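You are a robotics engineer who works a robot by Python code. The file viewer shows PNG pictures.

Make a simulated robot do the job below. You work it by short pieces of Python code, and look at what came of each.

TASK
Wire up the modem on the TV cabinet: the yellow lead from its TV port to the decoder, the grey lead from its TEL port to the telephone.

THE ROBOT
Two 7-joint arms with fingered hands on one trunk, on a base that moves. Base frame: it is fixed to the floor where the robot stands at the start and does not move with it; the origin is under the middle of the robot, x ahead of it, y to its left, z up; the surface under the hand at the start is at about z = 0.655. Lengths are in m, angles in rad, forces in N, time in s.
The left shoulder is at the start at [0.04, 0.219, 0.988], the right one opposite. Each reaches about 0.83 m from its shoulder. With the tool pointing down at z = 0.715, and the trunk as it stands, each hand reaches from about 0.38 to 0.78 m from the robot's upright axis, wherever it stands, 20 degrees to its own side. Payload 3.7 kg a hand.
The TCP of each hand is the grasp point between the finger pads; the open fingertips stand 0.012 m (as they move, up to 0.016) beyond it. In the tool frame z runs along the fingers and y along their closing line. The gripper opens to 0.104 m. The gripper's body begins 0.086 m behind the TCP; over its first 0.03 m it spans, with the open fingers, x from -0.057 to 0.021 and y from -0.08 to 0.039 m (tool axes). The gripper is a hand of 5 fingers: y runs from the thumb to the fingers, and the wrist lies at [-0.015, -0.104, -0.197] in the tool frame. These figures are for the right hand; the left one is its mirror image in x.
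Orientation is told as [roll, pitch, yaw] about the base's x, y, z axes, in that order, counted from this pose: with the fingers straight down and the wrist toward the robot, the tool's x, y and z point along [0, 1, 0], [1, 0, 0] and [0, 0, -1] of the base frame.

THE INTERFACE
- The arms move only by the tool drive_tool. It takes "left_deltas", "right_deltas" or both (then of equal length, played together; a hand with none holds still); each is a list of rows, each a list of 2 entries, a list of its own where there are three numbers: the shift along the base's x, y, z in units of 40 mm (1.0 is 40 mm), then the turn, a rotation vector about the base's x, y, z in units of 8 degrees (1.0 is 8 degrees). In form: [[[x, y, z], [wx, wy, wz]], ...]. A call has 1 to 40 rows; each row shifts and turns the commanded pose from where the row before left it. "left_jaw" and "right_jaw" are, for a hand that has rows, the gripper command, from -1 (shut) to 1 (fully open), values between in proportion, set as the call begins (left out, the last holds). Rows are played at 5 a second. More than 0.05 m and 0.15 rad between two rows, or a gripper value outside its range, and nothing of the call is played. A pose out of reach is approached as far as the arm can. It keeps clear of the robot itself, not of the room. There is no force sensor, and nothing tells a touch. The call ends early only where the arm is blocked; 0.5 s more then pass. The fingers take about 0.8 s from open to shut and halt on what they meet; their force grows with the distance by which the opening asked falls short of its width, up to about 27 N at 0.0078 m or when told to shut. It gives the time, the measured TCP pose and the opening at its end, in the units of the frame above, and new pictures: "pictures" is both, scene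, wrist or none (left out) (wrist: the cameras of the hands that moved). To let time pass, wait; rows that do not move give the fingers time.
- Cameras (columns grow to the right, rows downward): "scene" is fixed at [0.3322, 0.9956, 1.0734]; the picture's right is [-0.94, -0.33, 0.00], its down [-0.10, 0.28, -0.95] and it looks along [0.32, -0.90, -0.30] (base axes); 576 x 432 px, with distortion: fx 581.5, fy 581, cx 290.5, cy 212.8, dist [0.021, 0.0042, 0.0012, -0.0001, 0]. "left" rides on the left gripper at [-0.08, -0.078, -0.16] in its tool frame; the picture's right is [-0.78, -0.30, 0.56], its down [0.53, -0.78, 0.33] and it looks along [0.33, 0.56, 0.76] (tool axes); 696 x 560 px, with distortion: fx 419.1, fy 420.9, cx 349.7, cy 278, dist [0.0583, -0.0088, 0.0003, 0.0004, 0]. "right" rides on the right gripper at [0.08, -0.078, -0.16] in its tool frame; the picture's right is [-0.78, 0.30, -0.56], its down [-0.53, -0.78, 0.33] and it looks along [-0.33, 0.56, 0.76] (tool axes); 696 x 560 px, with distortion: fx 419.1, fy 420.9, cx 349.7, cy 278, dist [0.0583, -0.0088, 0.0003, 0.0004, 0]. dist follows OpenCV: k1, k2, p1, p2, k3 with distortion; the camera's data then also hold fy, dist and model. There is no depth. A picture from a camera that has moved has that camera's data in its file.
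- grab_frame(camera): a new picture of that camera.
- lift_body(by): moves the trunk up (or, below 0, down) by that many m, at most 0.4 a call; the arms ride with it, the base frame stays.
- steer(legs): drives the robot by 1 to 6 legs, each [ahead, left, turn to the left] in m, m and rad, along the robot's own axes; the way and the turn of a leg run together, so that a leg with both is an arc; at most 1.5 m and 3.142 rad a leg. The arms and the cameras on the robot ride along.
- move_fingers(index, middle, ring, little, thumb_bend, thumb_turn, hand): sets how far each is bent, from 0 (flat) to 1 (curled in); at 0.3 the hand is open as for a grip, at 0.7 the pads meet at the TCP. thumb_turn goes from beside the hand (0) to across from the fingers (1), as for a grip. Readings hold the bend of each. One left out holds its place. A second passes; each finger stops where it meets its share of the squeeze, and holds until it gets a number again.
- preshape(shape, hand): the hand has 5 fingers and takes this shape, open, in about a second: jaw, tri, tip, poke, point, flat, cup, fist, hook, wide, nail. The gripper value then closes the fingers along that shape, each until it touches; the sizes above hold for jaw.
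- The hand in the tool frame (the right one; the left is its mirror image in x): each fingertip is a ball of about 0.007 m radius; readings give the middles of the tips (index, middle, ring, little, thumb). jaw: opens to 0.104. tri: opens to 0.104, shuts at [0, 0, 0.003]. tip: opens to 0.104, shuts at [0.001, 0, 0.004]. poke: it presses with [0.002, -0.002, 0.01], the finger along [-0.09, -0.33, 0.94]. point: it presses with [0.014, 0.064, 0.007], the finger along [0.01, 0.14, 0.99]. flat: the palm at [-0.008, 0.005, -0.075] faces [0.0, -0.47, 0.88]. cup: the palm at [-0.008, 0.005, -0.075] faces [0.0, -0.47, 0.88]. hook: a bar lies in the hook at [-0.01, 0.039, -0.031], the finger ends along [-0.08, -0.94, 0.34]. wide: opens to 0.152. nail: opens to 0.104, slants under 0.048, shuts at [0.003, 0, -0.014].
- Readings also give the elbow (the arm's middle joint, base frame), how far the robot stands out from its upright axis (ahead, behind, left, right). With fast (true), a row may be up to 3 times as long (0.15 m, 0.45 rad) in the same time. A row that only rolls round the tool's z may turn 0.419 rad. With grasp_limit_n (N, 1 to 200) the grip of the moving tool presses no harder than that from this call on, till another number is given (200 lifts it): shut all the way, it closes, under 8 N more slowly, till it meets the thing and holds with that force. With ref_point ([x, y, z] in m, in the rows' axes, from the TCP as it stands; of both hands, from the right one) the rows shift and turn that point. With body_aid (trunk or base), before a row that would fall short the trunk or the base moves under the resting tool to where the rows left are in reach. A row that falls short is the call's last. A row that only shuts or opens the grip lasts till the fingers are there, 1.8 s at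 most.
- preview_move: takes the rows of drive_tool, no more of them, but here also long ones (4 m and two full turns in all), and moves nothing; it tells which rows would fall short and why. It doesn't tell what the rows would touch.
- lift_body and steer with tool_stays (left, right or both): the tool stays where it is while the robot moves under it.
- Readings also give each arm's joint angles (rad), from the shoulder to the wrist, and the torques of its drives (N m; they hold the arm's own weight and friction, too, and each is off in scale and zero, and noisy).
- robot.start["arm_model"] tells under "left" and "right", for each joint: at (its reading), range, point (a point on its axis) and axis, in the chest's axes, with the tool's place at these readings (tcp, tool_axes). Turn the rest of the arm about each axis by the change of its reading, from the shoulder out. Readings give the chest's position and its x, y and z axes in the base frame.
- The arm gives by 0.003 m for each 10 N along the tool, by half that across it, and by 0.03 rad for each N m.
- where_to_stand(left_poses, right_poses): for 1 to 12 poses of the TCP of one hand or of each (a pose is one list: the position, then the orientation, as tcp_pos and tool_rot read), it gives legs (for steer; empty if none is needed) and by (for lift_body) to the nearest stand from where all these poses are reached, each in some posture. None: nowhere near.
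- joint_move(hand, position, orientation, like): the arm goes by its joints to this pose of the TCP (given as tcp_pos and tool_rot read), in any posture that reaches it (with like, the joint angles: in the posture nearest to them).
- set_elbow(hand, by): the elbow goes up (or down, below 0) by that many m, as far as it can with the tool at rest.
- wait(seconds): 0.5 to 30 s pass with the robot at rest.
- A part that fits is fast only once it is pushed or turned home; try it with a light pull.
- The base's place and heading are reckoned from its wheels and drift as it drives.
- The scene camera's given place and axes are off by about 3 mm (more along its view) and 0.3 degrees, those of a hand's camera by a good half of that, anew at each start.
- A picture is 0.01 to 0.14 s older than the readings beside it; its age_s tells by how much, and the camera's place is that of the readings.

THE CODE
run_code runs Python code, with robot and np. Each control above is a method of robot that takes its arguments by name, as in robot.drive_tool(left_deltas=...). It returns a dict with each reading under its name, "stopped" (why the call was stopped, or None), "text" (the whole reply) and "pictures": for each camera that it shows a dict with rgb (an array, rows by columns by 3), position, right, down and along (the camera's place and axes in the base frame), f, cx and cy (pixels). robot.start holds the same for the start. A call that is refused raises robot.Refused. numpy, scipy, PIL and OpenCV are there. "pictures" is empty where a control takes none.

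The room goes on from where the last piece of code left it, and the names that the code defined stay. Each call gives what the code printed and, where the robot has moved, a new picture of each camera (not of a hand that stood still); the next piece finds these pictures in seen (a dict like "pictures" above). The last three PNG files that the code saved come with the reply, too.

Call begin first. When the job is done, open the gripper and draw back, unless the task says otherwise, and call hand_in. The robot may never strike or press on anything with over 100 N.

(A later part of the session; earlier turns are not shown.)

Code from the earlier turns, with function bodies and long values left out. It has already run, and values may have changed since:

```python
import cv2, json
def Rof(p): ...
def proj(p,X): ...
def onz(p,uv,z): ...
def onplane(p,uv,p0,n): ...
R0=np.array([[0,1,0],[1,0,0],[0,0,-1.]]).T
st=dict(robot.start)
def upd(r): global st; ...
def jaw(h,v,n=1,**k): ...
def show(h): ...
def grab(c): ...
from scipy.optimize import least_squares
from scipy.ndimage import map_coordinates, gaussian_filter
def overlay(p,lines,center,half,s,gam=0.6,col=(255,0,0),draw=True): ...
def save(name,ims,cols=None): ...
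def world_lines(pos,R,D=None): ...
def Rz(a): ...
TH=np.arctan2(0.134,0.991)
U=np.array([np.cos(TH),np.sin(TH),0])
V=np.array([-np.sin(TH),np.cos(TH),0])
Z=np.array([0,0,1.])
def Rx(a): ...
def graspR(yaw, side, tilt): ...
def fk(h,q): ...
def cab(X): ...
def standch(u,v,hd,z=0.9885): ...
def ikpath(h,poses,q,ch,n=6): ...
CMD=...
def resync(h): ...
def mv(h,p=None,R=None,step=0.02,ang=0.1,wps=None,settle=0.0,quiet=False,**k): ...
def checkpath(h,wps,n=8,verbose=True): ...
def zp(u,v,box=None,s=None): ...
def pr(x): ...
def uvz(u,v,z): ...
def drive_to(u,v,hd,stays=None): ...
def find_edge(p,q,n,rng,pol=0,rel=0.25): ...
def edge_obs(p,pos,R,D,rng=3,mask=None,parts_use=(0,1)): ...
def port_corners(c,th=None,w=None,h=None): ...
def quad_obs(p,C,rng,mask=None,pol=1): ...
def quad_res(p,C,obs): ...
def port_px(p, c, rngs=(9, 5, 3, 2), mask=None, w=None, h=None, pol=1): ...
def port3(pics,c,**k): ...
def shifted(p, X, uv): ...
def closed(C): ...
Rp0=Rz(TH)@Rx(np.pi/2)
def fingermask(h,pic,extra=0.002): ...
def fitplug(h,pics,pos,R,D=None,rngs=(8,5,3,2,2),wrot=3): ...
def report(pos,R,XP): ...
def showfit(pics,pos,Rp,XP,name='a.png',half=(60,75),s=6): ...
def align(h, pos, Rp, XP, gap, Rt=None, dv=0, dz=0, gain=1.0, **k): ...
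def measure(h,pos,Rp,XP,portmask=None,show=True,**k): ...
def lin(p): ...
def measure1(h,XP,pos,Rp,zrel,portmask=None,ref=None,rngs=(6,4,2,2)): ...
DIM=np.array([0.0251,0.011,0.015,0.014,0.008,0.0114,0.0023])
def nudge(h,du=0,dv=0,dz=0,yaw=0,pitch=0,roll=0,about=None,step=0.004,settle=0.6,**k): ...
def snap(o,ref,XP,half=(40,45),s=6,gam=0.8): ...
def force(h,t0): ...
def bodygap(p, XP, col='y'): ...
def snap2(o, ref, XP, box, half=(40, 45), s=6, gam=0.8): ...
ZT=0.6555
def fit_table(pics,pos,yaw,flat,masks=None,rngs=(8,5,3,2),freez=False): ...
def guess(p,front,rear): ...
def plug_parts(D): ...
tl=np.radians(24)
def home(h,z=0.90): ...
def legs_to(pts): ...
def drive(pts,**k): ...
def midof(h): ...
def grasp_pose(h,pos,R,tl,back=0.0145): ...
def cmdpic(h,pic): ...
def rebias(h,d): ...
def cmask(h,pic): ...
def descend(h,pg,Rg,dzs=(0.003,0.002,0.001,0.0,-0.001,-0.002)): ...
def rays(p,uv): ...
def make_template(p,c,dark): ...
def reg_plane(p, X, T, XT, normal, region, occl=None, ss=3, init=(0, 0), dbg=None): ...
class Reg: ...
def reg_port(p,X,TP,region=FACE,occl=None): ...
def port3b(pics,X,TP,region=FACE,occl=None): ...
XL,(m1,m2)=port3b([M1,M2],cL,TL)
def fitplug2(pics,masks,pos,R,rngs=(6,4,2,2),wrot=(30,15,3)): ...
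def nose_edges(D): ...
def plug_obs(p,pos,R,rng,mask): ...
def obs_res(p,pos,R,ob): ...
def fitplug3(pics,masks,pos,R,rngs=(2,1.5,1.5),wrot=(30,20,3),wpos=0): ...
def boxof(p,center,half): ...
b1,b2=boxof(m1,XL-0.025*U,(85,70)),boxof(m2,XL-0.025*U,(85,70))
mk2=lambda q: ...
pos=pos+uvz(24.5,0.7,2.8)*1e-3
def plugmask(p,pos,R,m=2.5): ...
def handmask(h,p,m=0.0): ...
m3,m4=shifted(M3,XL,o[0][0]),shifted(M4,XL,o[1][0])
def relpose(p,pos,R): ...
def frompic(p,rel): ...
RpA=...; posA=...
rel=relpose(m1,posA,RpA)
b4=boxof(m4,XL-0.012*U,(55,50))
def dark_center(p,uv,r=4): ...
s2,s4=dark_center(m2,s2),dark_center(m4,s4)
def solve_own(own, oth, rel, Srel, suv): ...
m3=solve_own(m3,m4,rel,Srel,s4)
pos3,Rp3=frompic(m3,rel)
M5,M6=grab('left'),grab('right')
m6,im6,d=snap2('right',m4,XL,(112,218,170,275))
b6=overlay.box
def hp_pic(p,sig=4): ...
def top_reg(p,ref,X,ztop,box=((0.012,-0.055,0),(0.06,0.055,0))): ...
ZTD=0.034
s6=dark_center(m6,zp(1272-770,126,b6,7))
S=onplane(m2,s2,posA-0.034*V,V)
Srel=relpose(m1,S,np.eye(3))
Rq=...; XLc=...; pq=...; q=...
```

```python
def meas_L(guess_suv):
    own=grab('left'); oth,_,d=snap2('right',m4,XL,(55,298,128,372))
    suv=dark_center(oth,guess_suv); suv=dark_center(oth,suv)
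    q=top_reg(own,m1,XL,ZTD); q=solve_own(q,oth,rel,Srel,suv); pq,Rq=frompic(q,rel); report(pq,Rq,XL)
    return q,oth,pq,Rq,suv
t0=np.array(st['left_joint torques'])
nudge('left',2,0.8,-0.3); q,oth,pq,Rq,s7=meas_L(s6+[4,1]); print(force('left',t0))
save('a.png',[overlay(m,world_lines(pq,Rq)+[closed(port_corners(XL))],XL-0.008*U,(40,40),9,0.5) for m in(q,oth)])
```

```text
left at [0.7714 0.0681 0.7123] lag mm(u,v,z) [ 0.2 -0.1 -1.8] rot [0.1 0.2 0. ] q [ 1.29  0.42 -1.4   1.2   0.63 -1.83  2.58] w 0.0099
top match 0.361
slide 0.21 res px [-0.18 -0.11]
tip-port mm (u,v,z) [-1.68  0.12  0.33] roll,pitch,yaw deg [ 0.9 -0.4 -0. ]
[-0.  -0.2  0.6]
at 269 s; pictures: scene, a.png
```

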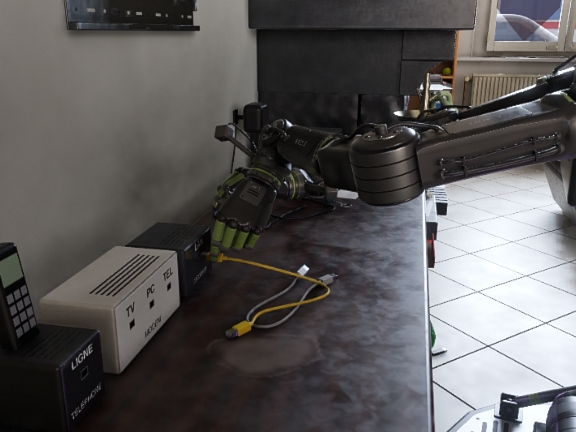

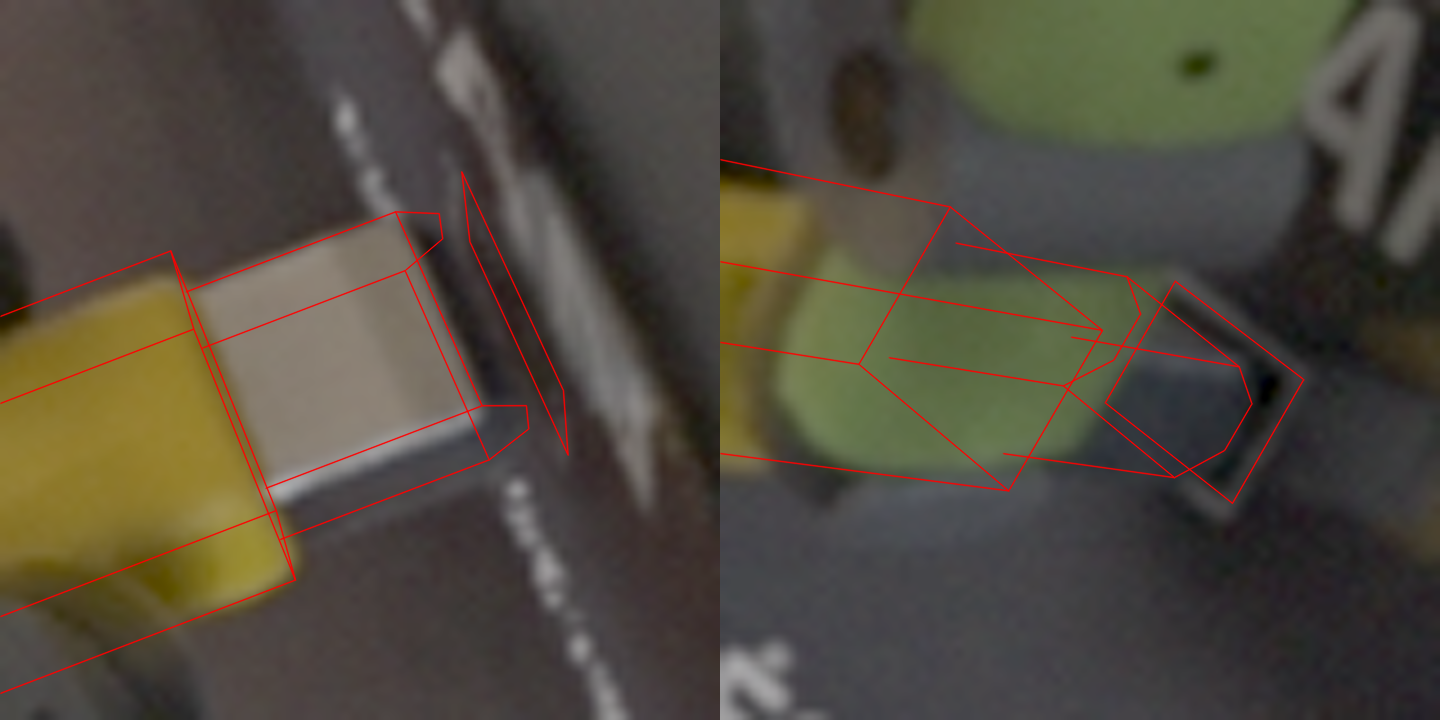

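```python
ims=[];ims2=[]
for i in range(4):
    nudge('left',2,0.1 if i==0 else 0,0); q,oth,pq,Rq,s7=meas_L(s7+[3,1]); F=force('left',t0); print('   F',F,st['left_fingertips'][0],st['left_fingertips'][4])
    ims.append(overlay(q,world_lines(pq,Rq)+[closed(port_corners(XL))],XL-0.012*U,(40,40),5,0.5)); ims2.append(overlay(oth,[closed(port_corners(XL))],XL-0.012*U,(40,40),5,0.5))
    if abs(F).max()>5: break
save('a.png',ims+ims2,len(ims))
```

```text
left at [0.7729 0.0688 0.7131] lag mm(u,v,z) [-0.2  0.5 -1. ] rot [0.1 0.2 0. ] q [ 1.29  0.42 -1.4   1.19  0.63 -1.82  2.57] w 0.0099
top match 0.356
slide 1.87 res px [0.72 0.48]
tip-port mm (u,v,z) [ 0.23 -0.25  0.54] roll,pitch,yaw deg [ 1.  -0.4  0. ]
   F [-0.  -0.3  0.3] [-0.0012, 0.0116, 0.0045] [-0.0012, -0.0137, 0.0028]
left at [0.7749 0.0674 0.7111] lag mm(u,v,z) [-0.2 -0.9 -3. ] rot [0.1 0.2 0. ] q [ 1.29  0.41 -1.4   1.18  0.63 -1.82  2.57] w 0.0099
top match 0.359
slide 0.62 res px [-0.77 -0.51]
tip-port mm (u,v,z) [ 2.16  1.32 -0.03] roll,pitch,yaw deg [ 1.  -0.3 -0.1]
   F [ 0.1 -0.5  1. ] [-0.0012, 0.0116, 0.0045] [-0.0012, -0.0137, 0.0028]
left at [0.7774 0.0685 0.7118] lag mm(u,v,z) [ 0.3  0.3 -2.3] rot [0.  0.3 0. ] q [ 1.3   0.4  -1.4   1.16  0.63 -1.81  2.56] w 0.0108
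top match 0.361
slide 0.97 res px [1.05 0.74]
tip-port mm (u,v,z) [ 4.4   0.34 -0.26] roll,pitch,yaw deg [ 1.  -0.3 -0.1]
   F [ 1.5 -1.1  1.2] [-0.0006, 0.0105, 0.0032] [-0.0006, -0.0129, 0.003]
left at [0.7777 0.0687 0.7132] lag mm(u,v,z) [-1.4  0.4 -0.9] rot [0.  0.3 0.1] q [ 1.3   0.4  -1.4   1.15  0.63 -1.81  2.56] w 0.0105
top match 0.36
slide 1.47 res px [0.89 0.64]
tip-port mm (u,v,z) [ 5.44  0.89 -0.03] roll,pitch,yaw deg [ 1.  -0.3  0. ]
   F [ 3.  -1.4  1.2] [-0.0006, 0.0105, 0.0032] [-0.0006, -0.0129, 0.003]
at 274 s; pictures: scene, left, a.png
```

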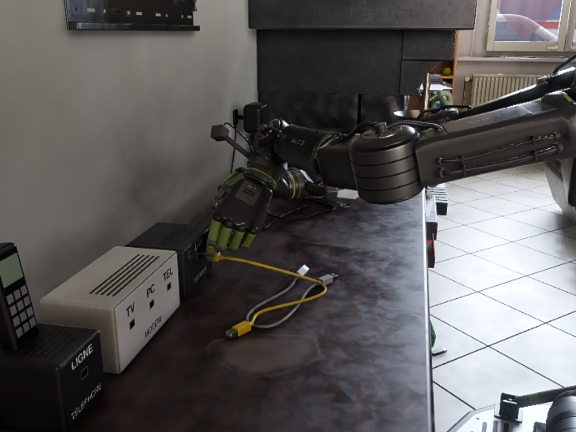

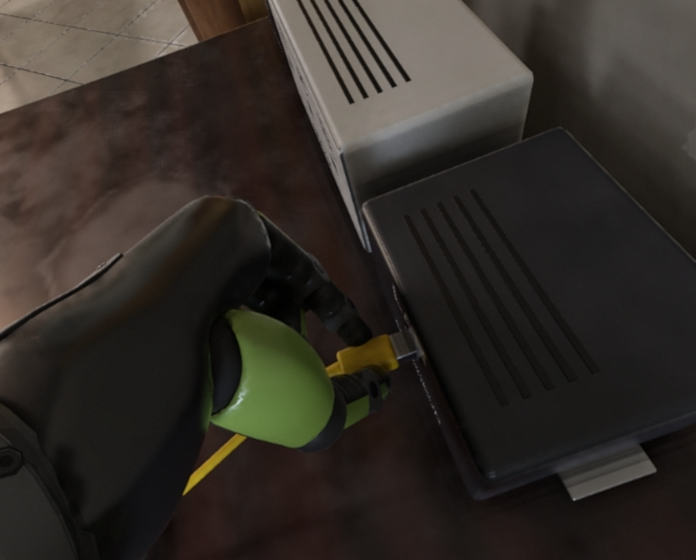

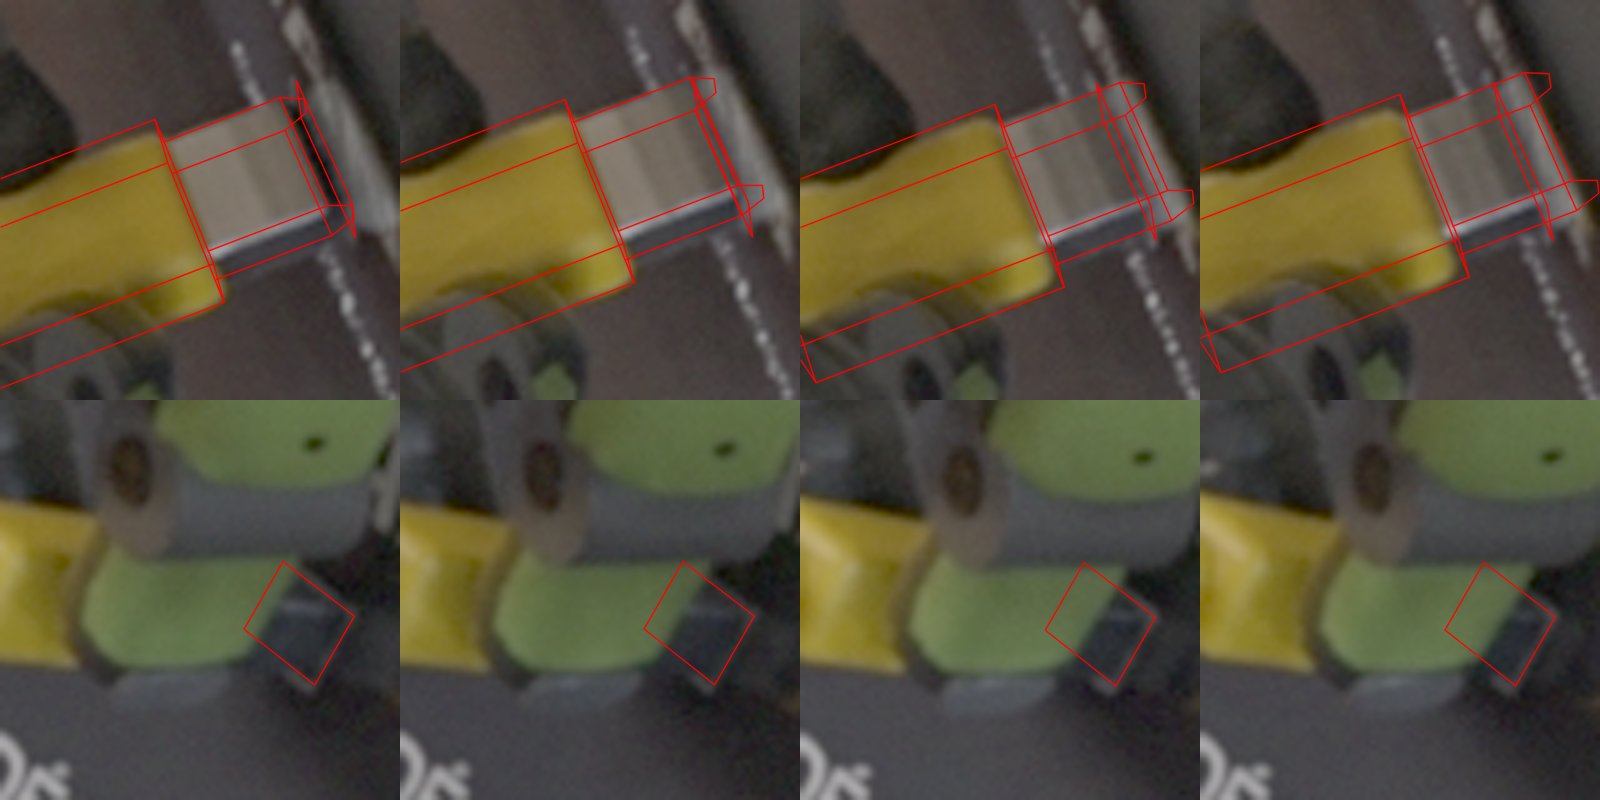

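```python
def yellow(p):
    im=lin(p); return np.clip(((im[...,0]-im[...,2])/(im.sum(2)+0.05)-0.1)/0.15,0,1)
def rear_px(p,y):
    pass
ims=[];ims2=[]; logs=[]
for i in range(5):
    nudge('left',2,0,0); F=force('left',t0)
    own=top_reg(grab('left'),m1,XL,ZTD); oth,_,d=snap2('right',m4,XL,(55,298,128,372)); logs.append((own,oth))
    pq,Rq=frompic(own,rel)
    print('   F',F,'hand depth',round(cab(pq+Rq[:,0]*DIM[3]-XL)[0]*1000,1),st['left_fingertips'][0],st['left_fingertips'][4],d.round(1))
    ims.append(overlay(own,world_lines(XL-0.004*U,Rp0),XL-0.016*U,(40,40),4,0.5)); ims2.append(overlay(oth,world_lines(XL-0.004*U,Rp0),XL-0.022*U,(40,40),4,0.5))
    if abs(F).max()>10.5: break
save('a.png',ims+ims2,len(ims))
```

```text
left at [0.7803 0.0678 0.7124] lag mm(u,v,z) [-0.8 -0.5 -1.7] rot [0.  0.3 0. ] q [ 1.3   0.4  -1.4   1.14  0.62 -1.8   2.55] w 0.0105
top match 0.357
   F [ 2.6 -0.6  1.1] hand depth 7.2 [-0.0006, 0.0105, 0.0032] [-0.0008, -0.0135, 0.003] [0.2 0.2]
left at [0.7819 0.0678 0.7136] lag mm(u,v,z) [-1.2 -0.4 -0.5] rot [0.  0.3 0.1] q [ 1.3   0.39 -1.4   1.13  0.62 -1.8   2.54] w 0.0105
top match 0.362
   F [ 4.6 -1.3  1.3] hand depth 8.3 [-0.0006, 0.0105, 0.0032] [0.0001, -0.0134, 0.003] [0.3 0.4]
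left at [0.7825 0.0694 0.7137] lag mm(u,v,z) [-2.7  1.1 -0.4] rot [0.  0.4 0.2] q [ 1.3   0.39 -1.4   1.11  0.62 -1.79  2.54] w 0.0106
top match 0.36
   F [ 6.7 -1.4  1.5] hand depth 9.7 [-0.0006, 0.0105, 0.0032] [0.0001, -0.0134, 0.003] [0.5 0.5]
left at [0.7839 0.0685 0.712 ] lag mm(u,v,z) [-3.2  0.2 -2.1] rot [0.  0.5 0. ] q [ 1.3   0.38 -1.4   1.1   0.62 -1.79  2.53] w 0.0105
top match 0.36
   F [ 8.3 -1.4  1.3] hand depth 11.0 [-0.0006, 0.0105, 0.0032] [-0.0002, -0.0134, 0.0031] [0.6 0.7]
left at [0.7863 0.0689 0.7116] lag mm(u,v,z) [-2.8  0.6 -2.5] rot [-0.1  0.4 -0.1] q [ 1.3   0.38 -1.4   1.09  0.62 -1.78  2.53] w 0.0093
top match 0.361
   F [ 6.8 -0.7  0.7] hand depth 14.0 [-0.0012, 0.0112, 0.004] [-0.0008, -0.0138, 0.0034] [0.4 0.6]
at 279 s; pictures: scene, left, a.png
```

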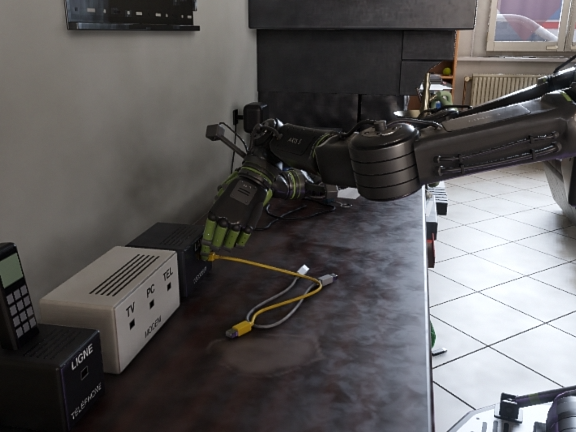

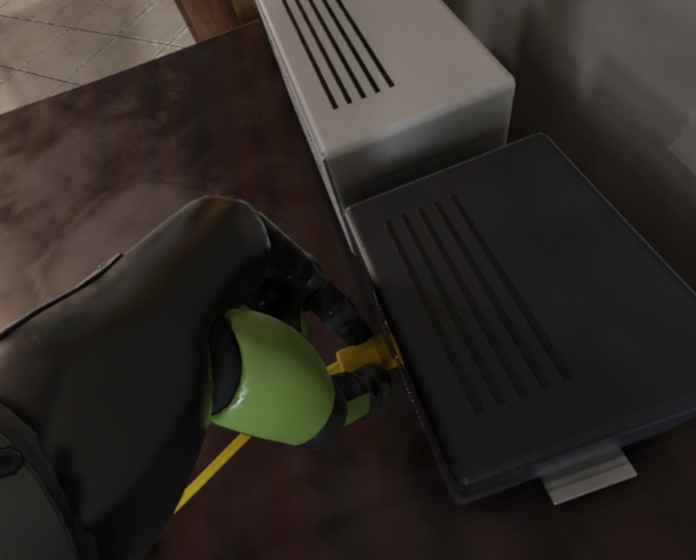

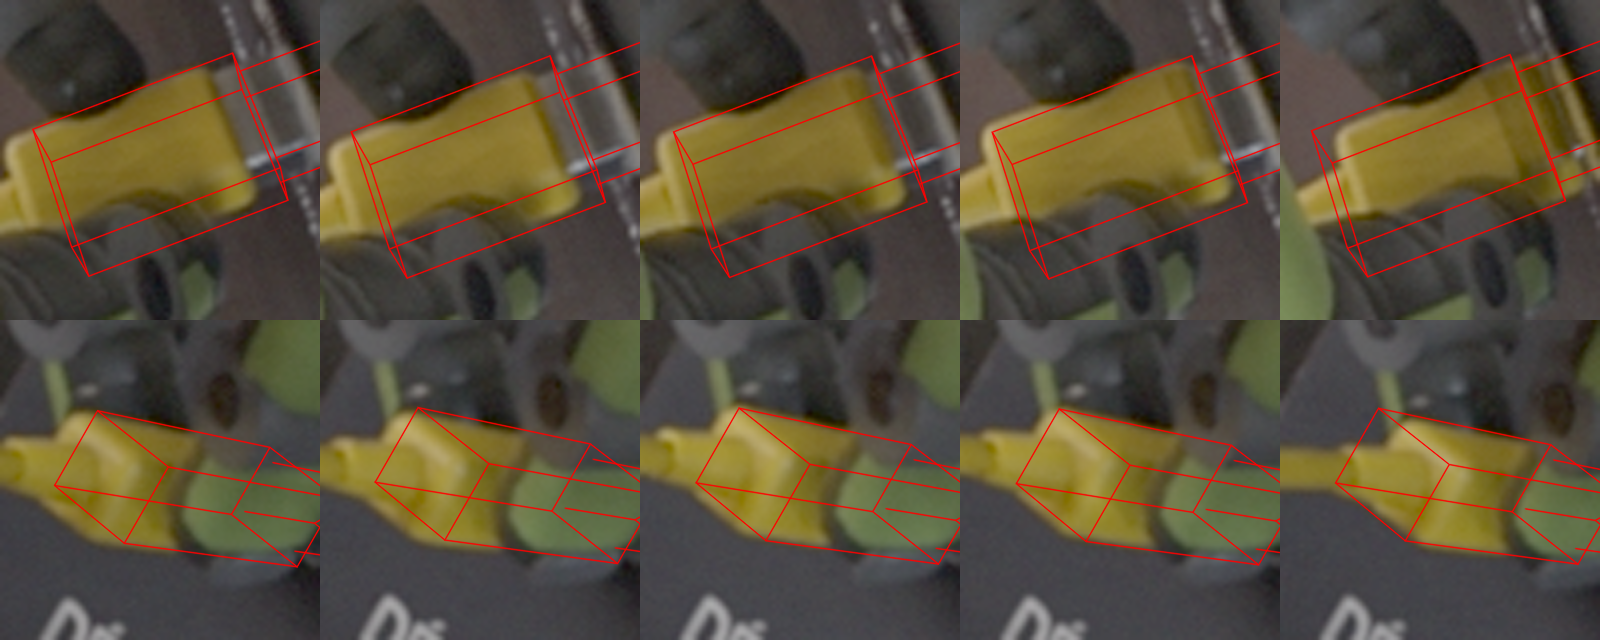

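```python
ims=[];ims2=[]
for i in range(3):
    nudge('left',1.5,0,0); F=force('left',t0)
    own=top_reg(grab('left'),m1,XL,ZTD); oth,_,d=snap2('right',m4,XL,(55,298,128,372)); logs.append((own,oth))
    pq,Rq=frompic(own,rel)
    print('   F',F,'hand depth',round(cab(pq+Rq[:,0]*DIM[3]-XL)[0]*1000,1),st['left_fingertips'][0],st['left_fingertips'][4],d.round(1))
    ims.append(overlay(own,world_lines(XL,Rp0),XL-0.016*U,(40,40),6,0.5)); ims2.append(overlay(oth,world_lines(XL,Rp0),XL-0.022*U,(40,40),6,0.5))
    if abs(F).max()>11.5: break
save('a.png',ims+ims2,len(ims))
```

```text
left at [0.7876 0.0679 0.7127] lag mm(u,v,z) [-3.  -0.4 -1.4] rot [-0.1  0.4 -0.1] q [ 1.3   0.37 -1.4   1.08  0.62 -1.78  2.52] w 0.0093
top match 0.361
   F [ 8.4 -0.2  0.6] hand depth 14.8 [-0.0012, 0.0112, 0.004] [-0.0008, -0.0138, 0.0034] [0.3 0.5]
left at [0.788  0.0678 0.7127] lag mm(u,v,z) [-4.1 -0.4 -1.4] rot [-0.   0.5  0. ] q [ 1.3   0.37 -1.4   1.08  0.62 -1.78  2.52] w 0.0093
top match 0.359
   F [10.  -0.1  1. ] hand depth 15.0 [-0.0012, 0.0112, 0.004] [0.0005, -0.013, 0.0027] [0.5 0.8]
left at [0.788  0.0684 0.7144] lag mm(u,v,z) [-5.7  0.2  0.3] rot [-0.1  0.6  0. ] q [ 1.32  0.37 -1.43  1.07  0.65 -1.76  2.53] w 0.0093
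top match 0.36
   F [12.1 -0.2  1.2] hand depth 15.7 [-0.0012, 0.0112, 0.004] [0.0, -0.0126, 0.0029] [0.3 0.9]
at 283 s; pictures: scene, a.png
```

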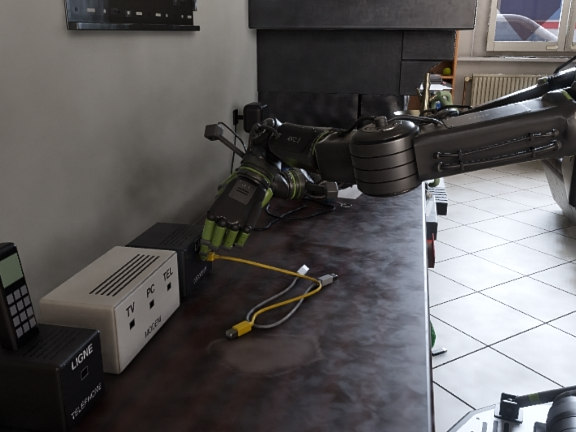

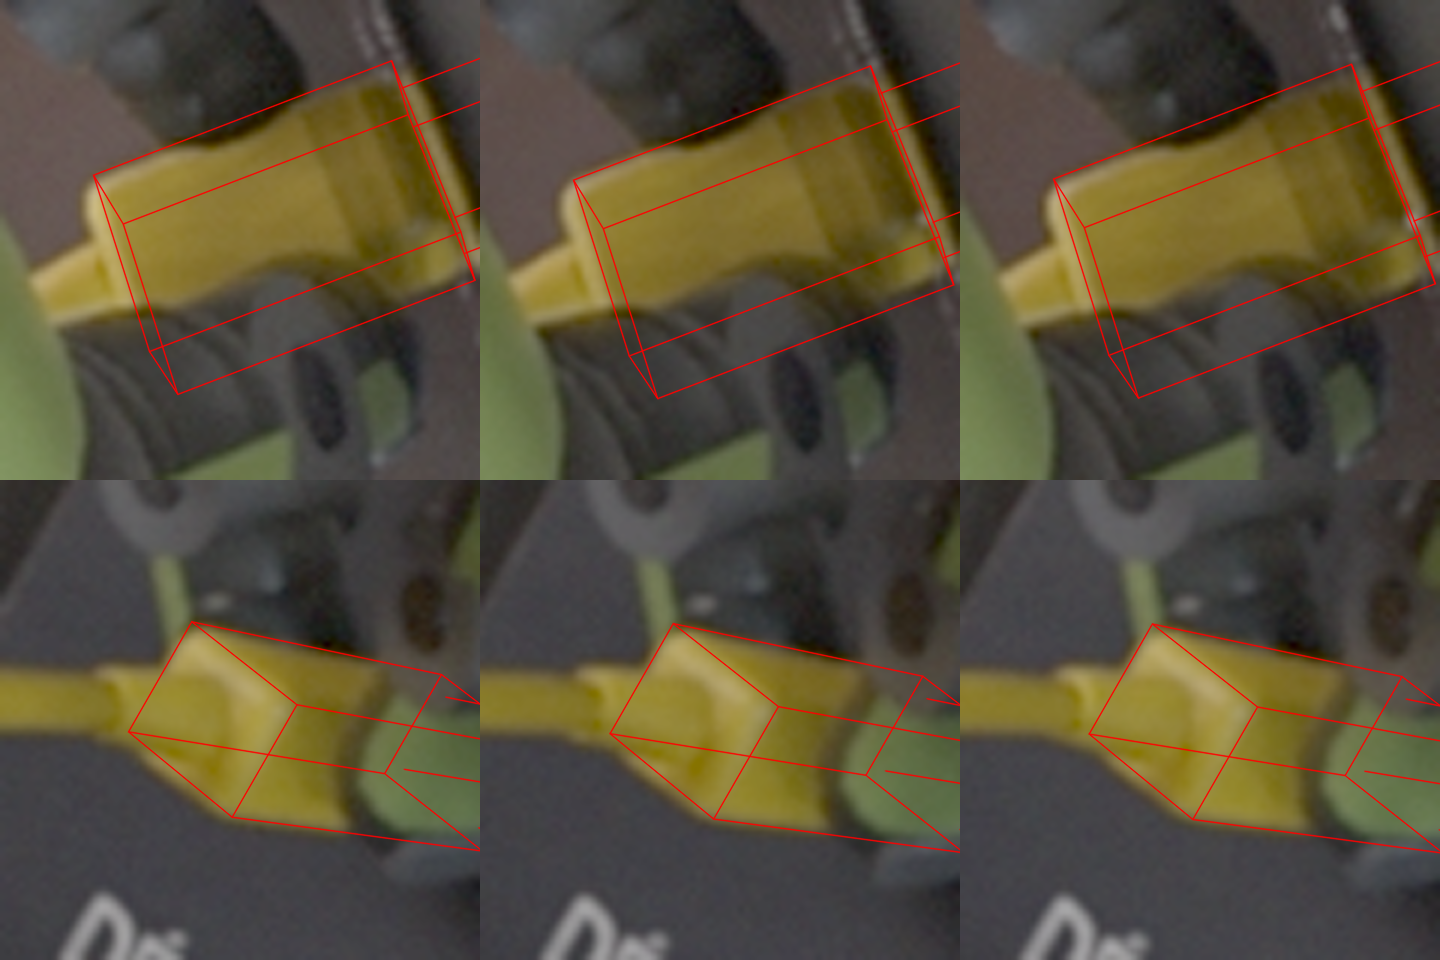

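```python
ims=[]
for du in(-4,-3,-2,-1.5,-1.5,-1):
    nudge('left',du,0,0); F=force('left',t0); oth,_,d=snap2('right',m4,XL,(55,298,128,372)); print('   F',F)
    ims.append(overlay(oth,world_lines(XL,Rp0),XL-0.022*U,(40,40),4,0.5))
    if F[0]<-2.5: break
nudge('left',-F[0]/1.4,0,0); print(force('left',t0))
r=jaw('left',-0.45,n=3); print(r['left_width']); upd(robot.wait(seconds=1))
oth,_,d=snap2('right',m4,XL,(55,298,128,372)); ims.append(overlay(oth,world_lines(XL,Rp0),XL-0.022*U,(40,40),4,0.5))
own=top_reg(grab('left'),m1,XL,ZTD); ims.append(overlay(own,world_lines(XL,Rp0),XL-0.016*U,(40,40),4,0.5))
save('a.png',ims,4)
```

```text
left at [0.7868 0.0686 0.7122] lag mm(u,v,z) [-2.8  0.3 -1.9] rot [-0.   0.4  0. ] q [ 1.32  0.38 -1.43  1.09  0.65 -1.77  2.54] w 0.0092
   F [ 6.1 -0.4  0.5]
left at [0.7863 0.0682 0.7125] lag mm(u,v,z) [-0.3 -0.  -1.6] rot [ 0.   0.2 -0.1] q [ 1.32  0.38 -1.42  1.1   0.65 -1.78  2.55] w 0.0089
   F [ 1.6 -0.4  0.3]
left at [0.7852 0.0678 0.7121] lag mm(u,v,z) [ 0.5 -0.5 -2. ] rot [ 0.   0.1 -0.1] q [ 1.32  0.39 -1.42  1.12  0.65 -1.78  2.55] w 0.0098
   F [-2.2 -0.5 -0.3]
left at [0.7852 0.0688 0.7117] lag mm(u,v,z) [ 2.1  0.5 -2.4] rot [ 0.   0.1 -0.1] q [ 1.31  0.39 -1.42  1.12  0.64 -1.78  2.56] w 0.0102
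   F [-4.3 -0.5 -0.5]
left at [0.7868 0.0686 0.7128] lag mm(u,v,z) [ 0.6  0.3 -1.3] rot [-0.1  0.3 -0. ] q [ 1.32  0.39 -1.42  1.11  0.65 -1.78  2.55] w 0.0117
[ 0.3 -0.5  0.9]
0.0304
top match 0.359
at 291 s; pictures: scene, left, a.png
```

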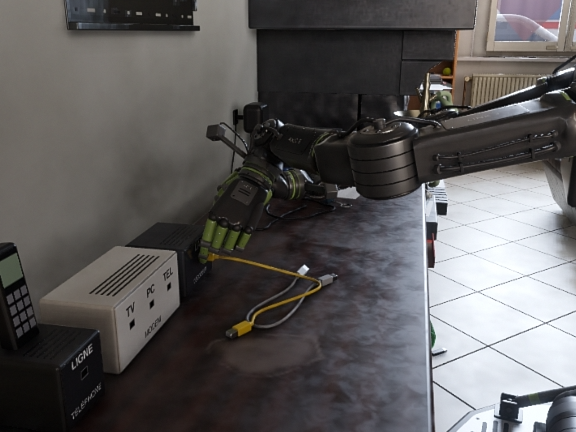

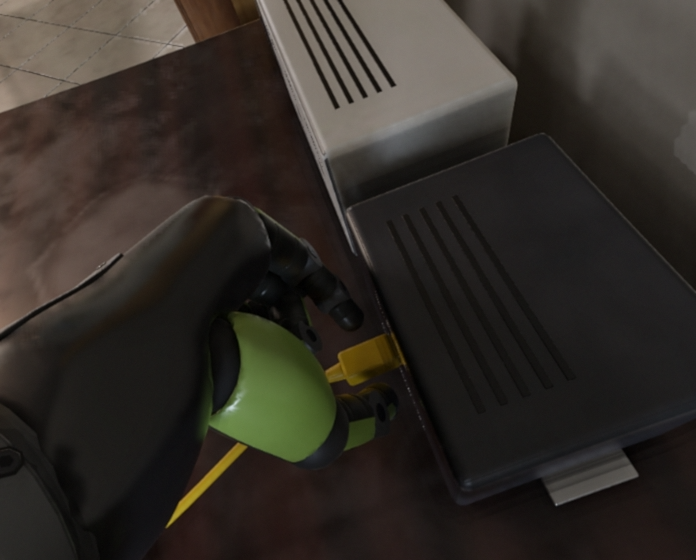

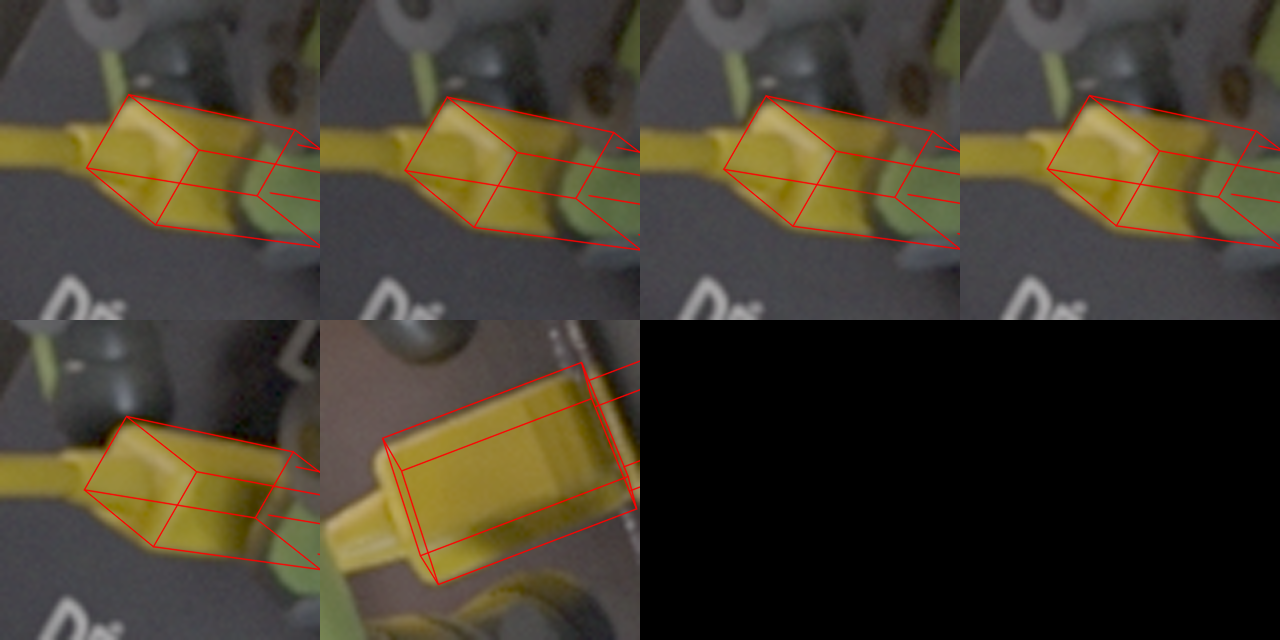

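```python
a=CMD['left'][0]
mv('left',wps=[(a+uvz(-0.005,0,0.03),None),(a+uvz(-0.06,0.02,0.10),None)],step=0.012,settle=0.5)
oth,_,d=snap2('right',m4,XL,(112,218,170,262)); print(d)
im=overlay(oth,world_lines(XL,Rp0),XL-0.012*U,(55,45),7,0.5); im0=overlay(oth,[],XL-0.012*U,(55,45),7,0.5); save('a.png',[im,im0])
wps=[(uvz(0.60,0.22,0.80),graspR(TH-np.pi/2,-1,0.2))]
ok,me,mo=checkpath('left',wps)
if ok: mv('left',wps=wps,step=0.025,settle=0.5)
```

```text
left at [0.7247 0.0885 0.8145] lag mm(u,v,z) [-1.5  0.2  0.4] rot [-0.1  0.2 -0. ] q [ 1.52  0.59 -1.48  1.53  0.87 -2.02  2.66] w 0.0304
[0.0002 0.7069]
path env 0.099 other 0.153 ik 0.0000 [ 1.55  1.59 -1.54  2.09  1.27 -0.97  0.84] every row is in reach
left at [0.6014 0.2183 0.7991] lag mm(u,v,z) [ 1.4 -1.7 -0.9] rot [-0.2 -0.4  0.1] q [ 1.52  1.59 -1.51  2.1   1.26 -0.97  0.86] w 0.0304
at 299 s; pictures: scene, left, a.png
```

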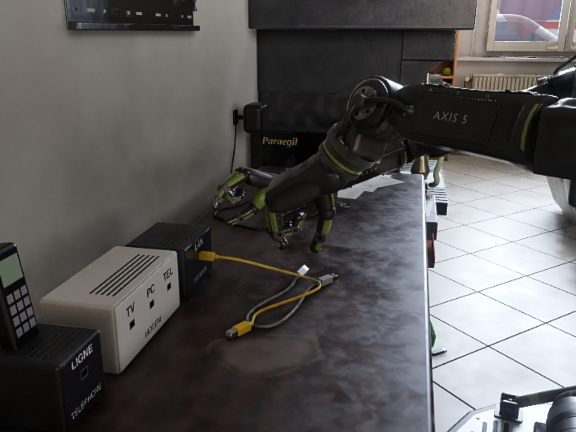

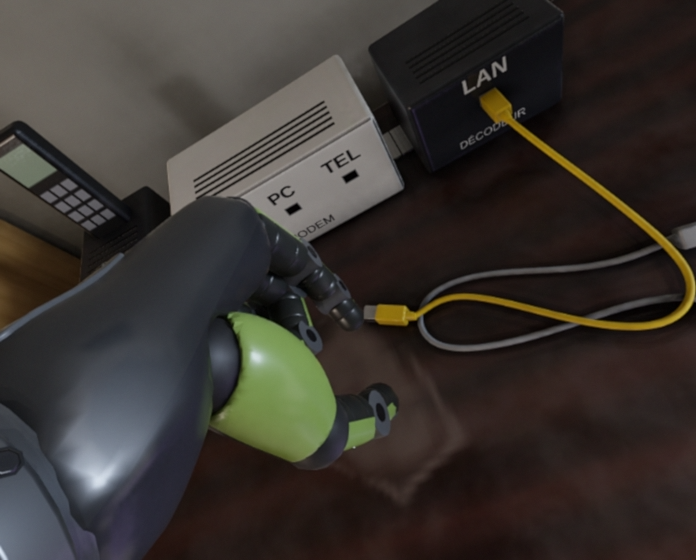

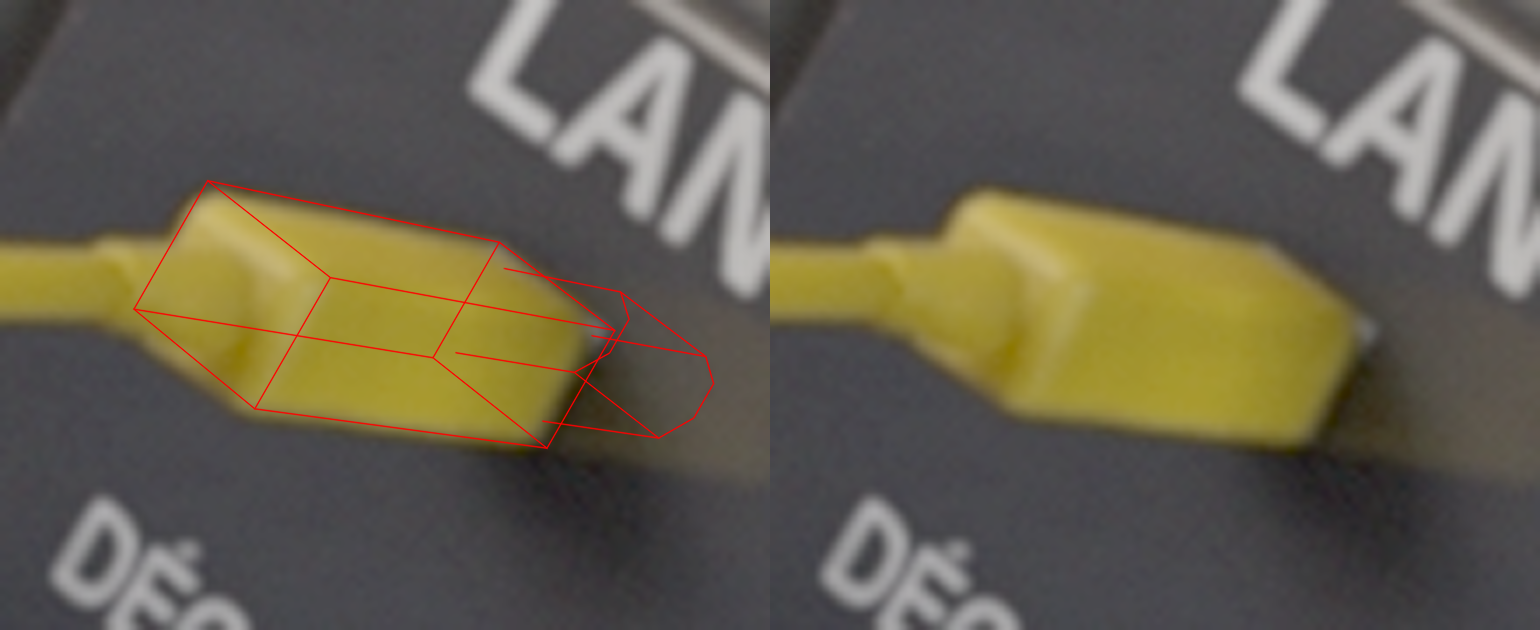

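```python
N0=seen['left']
a=CMD['right'][0]; p,R=home('right'); wps=[(a+uvz(-0.06,-0.10,0.08),None),(p,R)]
ok,me,mo=checkpath('right',wps)
if ok and me>0.03: mv('right',wps=wps,step=0.03)
wps=[(uvz(0.64,0.32,0.74),None)]
ok,me,mo=checkpath('left',wps)
if ok: mv('left',wps=wps,step=0.025,settle=0.5)
N1=grab('left'); X=onz(N0,(392,315),ZT+0.01); print(cab(X))
save('a.png',[overlay(N0,[],X,(50,40),7),overlay(N1,[],X,(50,40),7)])
```

```text
path env 0.067 other 0.314 ik 0.0000 [ 1.48  1.01 -1.06  2.06 -1.96  1.61 -2.2 ] every row is in reach
right at [ 0.5326 -0.3924  0.8999] lag mm(u,v,z) [-0.3 -1.3 -0.1] rot [ 0.1 -0.1  0.1] q [ 1.39  0.98 -0.94  2.06 -1.99  1.67 -2.22] w 0.0265
path env 0.071 other 0.328 ik 0.0000 [ 1.43  1.58 -1.62  1.71  1.5  -0.72  0.4 ] every row is in reach
left at [0.6393 0.3206 0.7371] lag mm(u,v,z) [-0.7  0.6 -2.9] rot [-0.2 -0.1  0.1] q [ 1.39  1.59 -1.58  1.72  1.5  -0.71  0.4 ] w 0.0304
[0.6823 0.2146 0.6655]
at 306 s; pictures: scene, right, left, a.png
```

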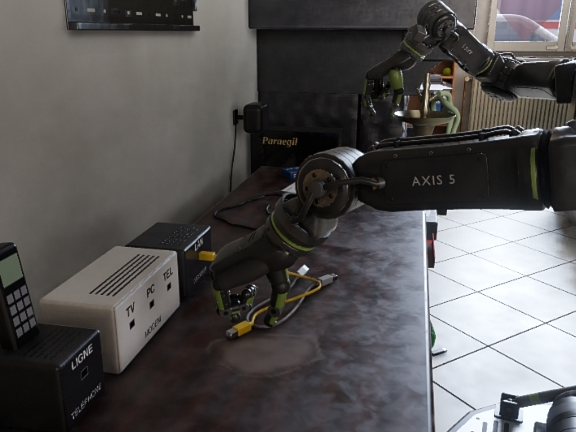

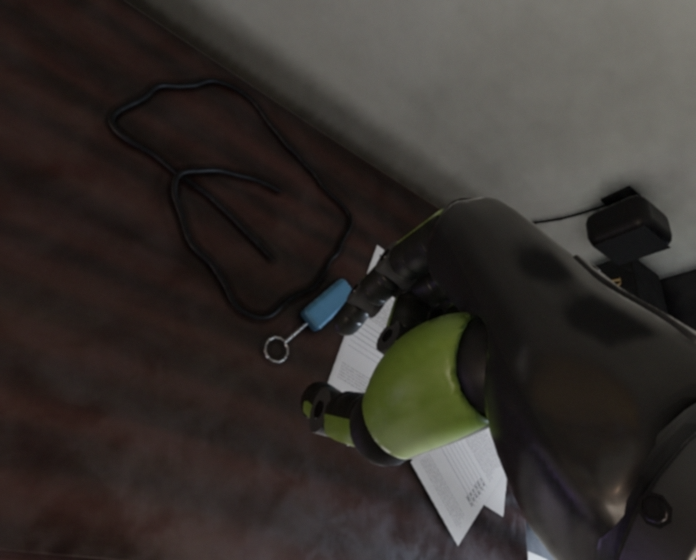

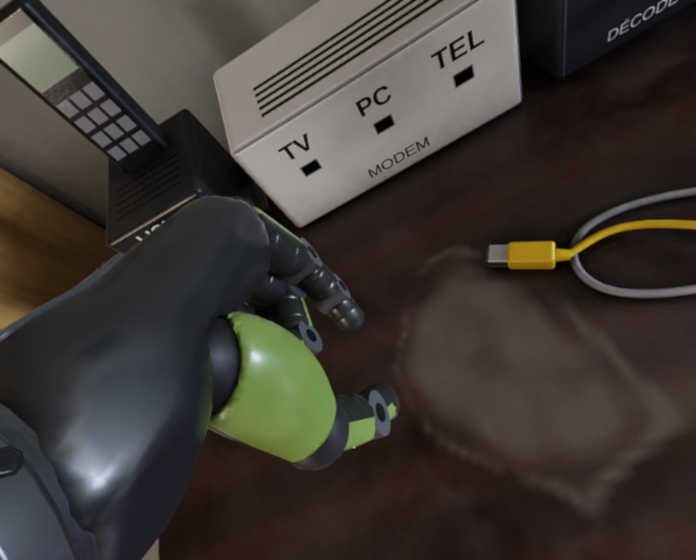

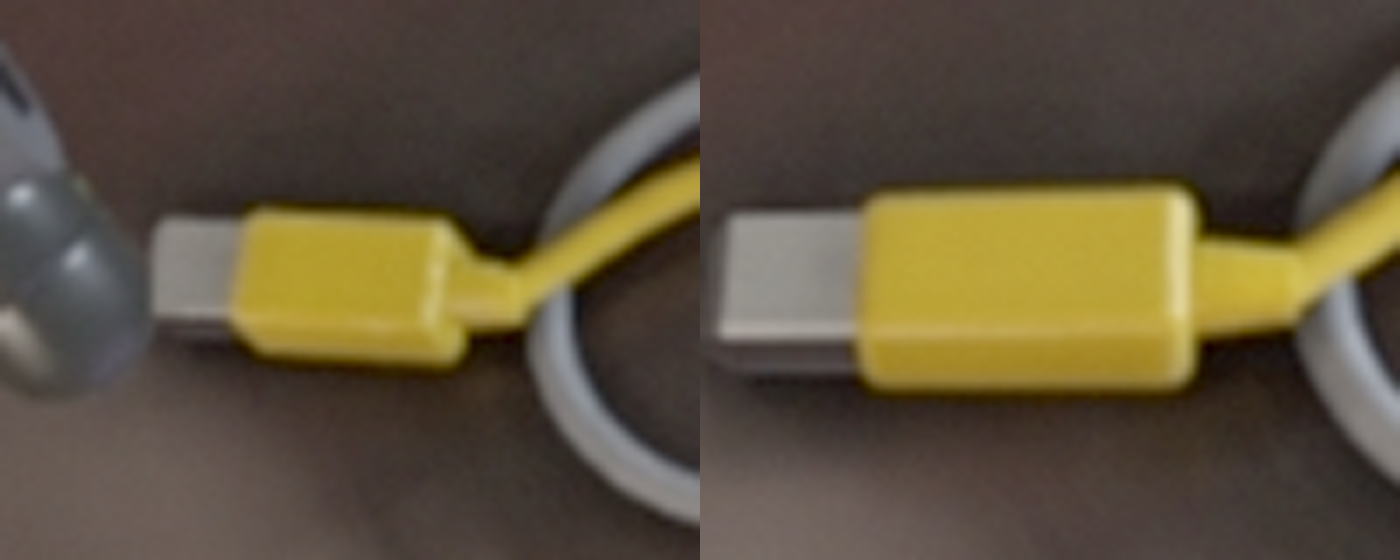

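```python
def fit_table2(p,pos,yaw,mask=None,rngs=(3,2,1.5),flat=True):
    Rb=Rx(np.pi/2) if flat else np.eye(3); z=ZT+(DIM[1] if flat else DIM[2])/2; f=lambda x:(np.array([x[0],x[1],z]),Rz(x[2])@Rb); x=np.array([pos[0],pos[1],yaw])
    for rng in rngs:
        ob=plug_obs(p,*f(x),rng,mask); s=least_squares(lambda x:obs_res(p,*f(x),ob),x,loss='soft_l1',f_scale=0.4,x_scale=0.001); x=s.x
    pos,R=f(x); print('n',len(ob),'med',np.median(abs(s.fun)).round(2),cab(pos),'heading',round(np.degrees(x[2]-TH),1)); return pos,R
bb=overlay.box
a,yw=guess(N1,zp(862-700,262,bb,7),zp(1185-700,258,bb,7)); y2p,y2R=fit_table2(N1,a,yw)
save('a.png',overlay(N1,world_lines(y2p,y2R),y2p,(50,40),7))
hd=np.arctan2(y2R[1,0],y2R[0,0]); pg,Rg=grasp_pose('right',y2p,y2R,tl); RUr=graspR(TH,1,tl); XT=uvz(0.803,0.320,0.7055)
for (u,v,h_) in[(0.11,0.40,20),(0.11,0.42,10),(0.11,0.36,25)]:
    ch=standch(u,v,np.radians(h_)); print(u,v,h_)
    ps=[(ch[0]+ch[1]@[0.47,-0.24,-0.09],ch[1]@R0),(pg,Rg),(XT-0.08*U,RUr),(XT-0.012*U,RUr)]
    for q,e in ikpath('right',ps,np.array(st['right_joint angles']),ch,8): print('   ',q.round(2),round(e,4),cab(ch[0]+ch[1]@fk('right',q)[2][3]).round(2))
```

```text
n 107 med 0.25 [0.6918 0.2269 0.661 ] heading 59.7
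0.11 0.4 20
    [ 1.38  0.99 -0.95  2.07 -2.    1.66 -2.22] 0.0 [0.48 0.03 0.96]
    [ 0.69  1.31 -1.1   2.02 -2.69  1.06 -1.12] 0.0 [ 0.39 -0.05  0.92]
    [ 1.29  0.57 -1.5   1.49 -2.36  1.99 -0.25] 0.0 [0.53 0.15 0.91]
    [ 1.34  0.47 -1.52  1.15 -2.39  1.82 -0.44] 0.0 [0.53 0.19 0.92]
0.11 0.42 10
    [ 1.38  0.99 -0.95  2.07 -2.    1.66 -2.22] 0.0 [ 0.41 -0.01  0.96]
    [ 0.75  1.07 -1.04  1.89 -2.66  1.09 -1.36] 0.0 [ 0.35 -0.03  0.87]
    [ 1.2   0.35 -1.34  1.34 -2.58  1.99 -0.46] 0.0 [0.48 0.17 0.88]
    [ 1.28  0.21 -1.35  0.92 -2.6   1.77 -0.63] 0.0 [0.49 0.22 0.9 ]
0.11 0.36 25
    [ 1.38  0.99 -0.95  2.07 -2.    1.66 -2.22] 0.0 [0.51 0.02 0.96]
    [ 0.69  1.33 -1.12  2.09 -2.73  1.15 -1.  ] 0.0 [ 0.43 -0.07  0.92]
    [ 1.34  0.59 -1.58  1.49 -2.26  1.99 -0.15] 0.0 [0.55 0.15 0.93]
    [ 1.38  0.5  -1.6   1.16 -2.3   1.83 -0.35] 0.0 [0.55 0.18 0.93]
at 306 s; pictures: a.png
```

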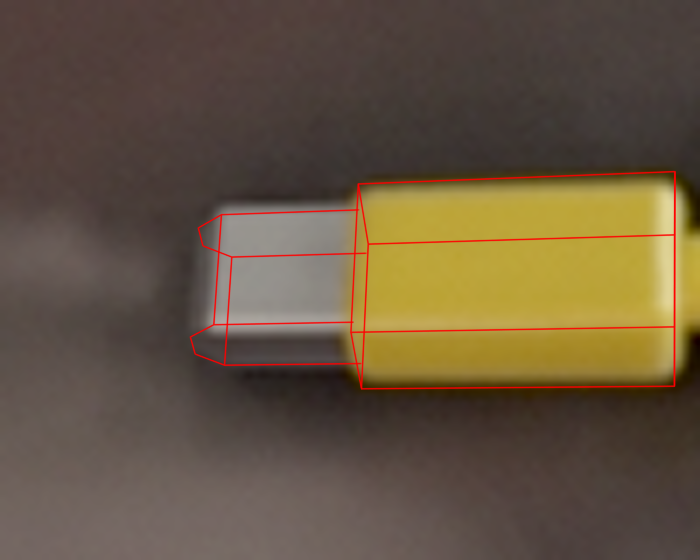

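```python
a=CMD['left'][0]; p,R=home('left'); wps=[(a+uvz(-0.03,0,0.10),None),(p,R)]
ok,me,mo=checkpath('left',wps)
if ok and me>0.03:
    mv('left',wps=wps,step=0.03)
    r=drive([(0.06,-0.07,None),(0.06,0.40,20),(0.11,0.40,None)])
    r=upd(robot.lift_body(by=0.05)); upd(robot.wait(seconds=0.5)); resync('left'); resync('right'); show('left'); show('right'); print(st['chest position'])
```

```text
path env 0.084 other 0.275 ik 0.0000 [ 1.71  1.07 -1.34  2.07  1.25 -1.49  0.99] every row is in reach
left at [0.6132 0.0797 0.8967] lag mm(u,v,z) [ 1.1 -0.9 -3.3] rot [0.  0.2 0.2] q [ 1.72  1.08 -1.37  2.08  1.25 -1.48  1.  ] w 0.0304
base [0.112  0.4057 0.    ] 20.25968500738452 [0.0563, 0.415, 0.9888]
left pos [0.3574, 0.8509, 0.9488] rot [0.002, 0.002, 0.497] w 0.0304 q [1.719, 1.079, -1.367, 2.077, 1.251, -1.48, 0.995] elb [0.0062, 0.9449, 1.0674]
right pos [0.5846, 0.4303, 0.9492] rot [0.004, -0.002, 0.498] w 0.0265 q [1.354, 0.972, -0.911, 2.068, -2.007, 1.686, -2.232] elb [0.48, 0.1087, 1.0096]
[0.0578, 0.4162, 1.038]
at 318 s; pictures: scene, right, left
```

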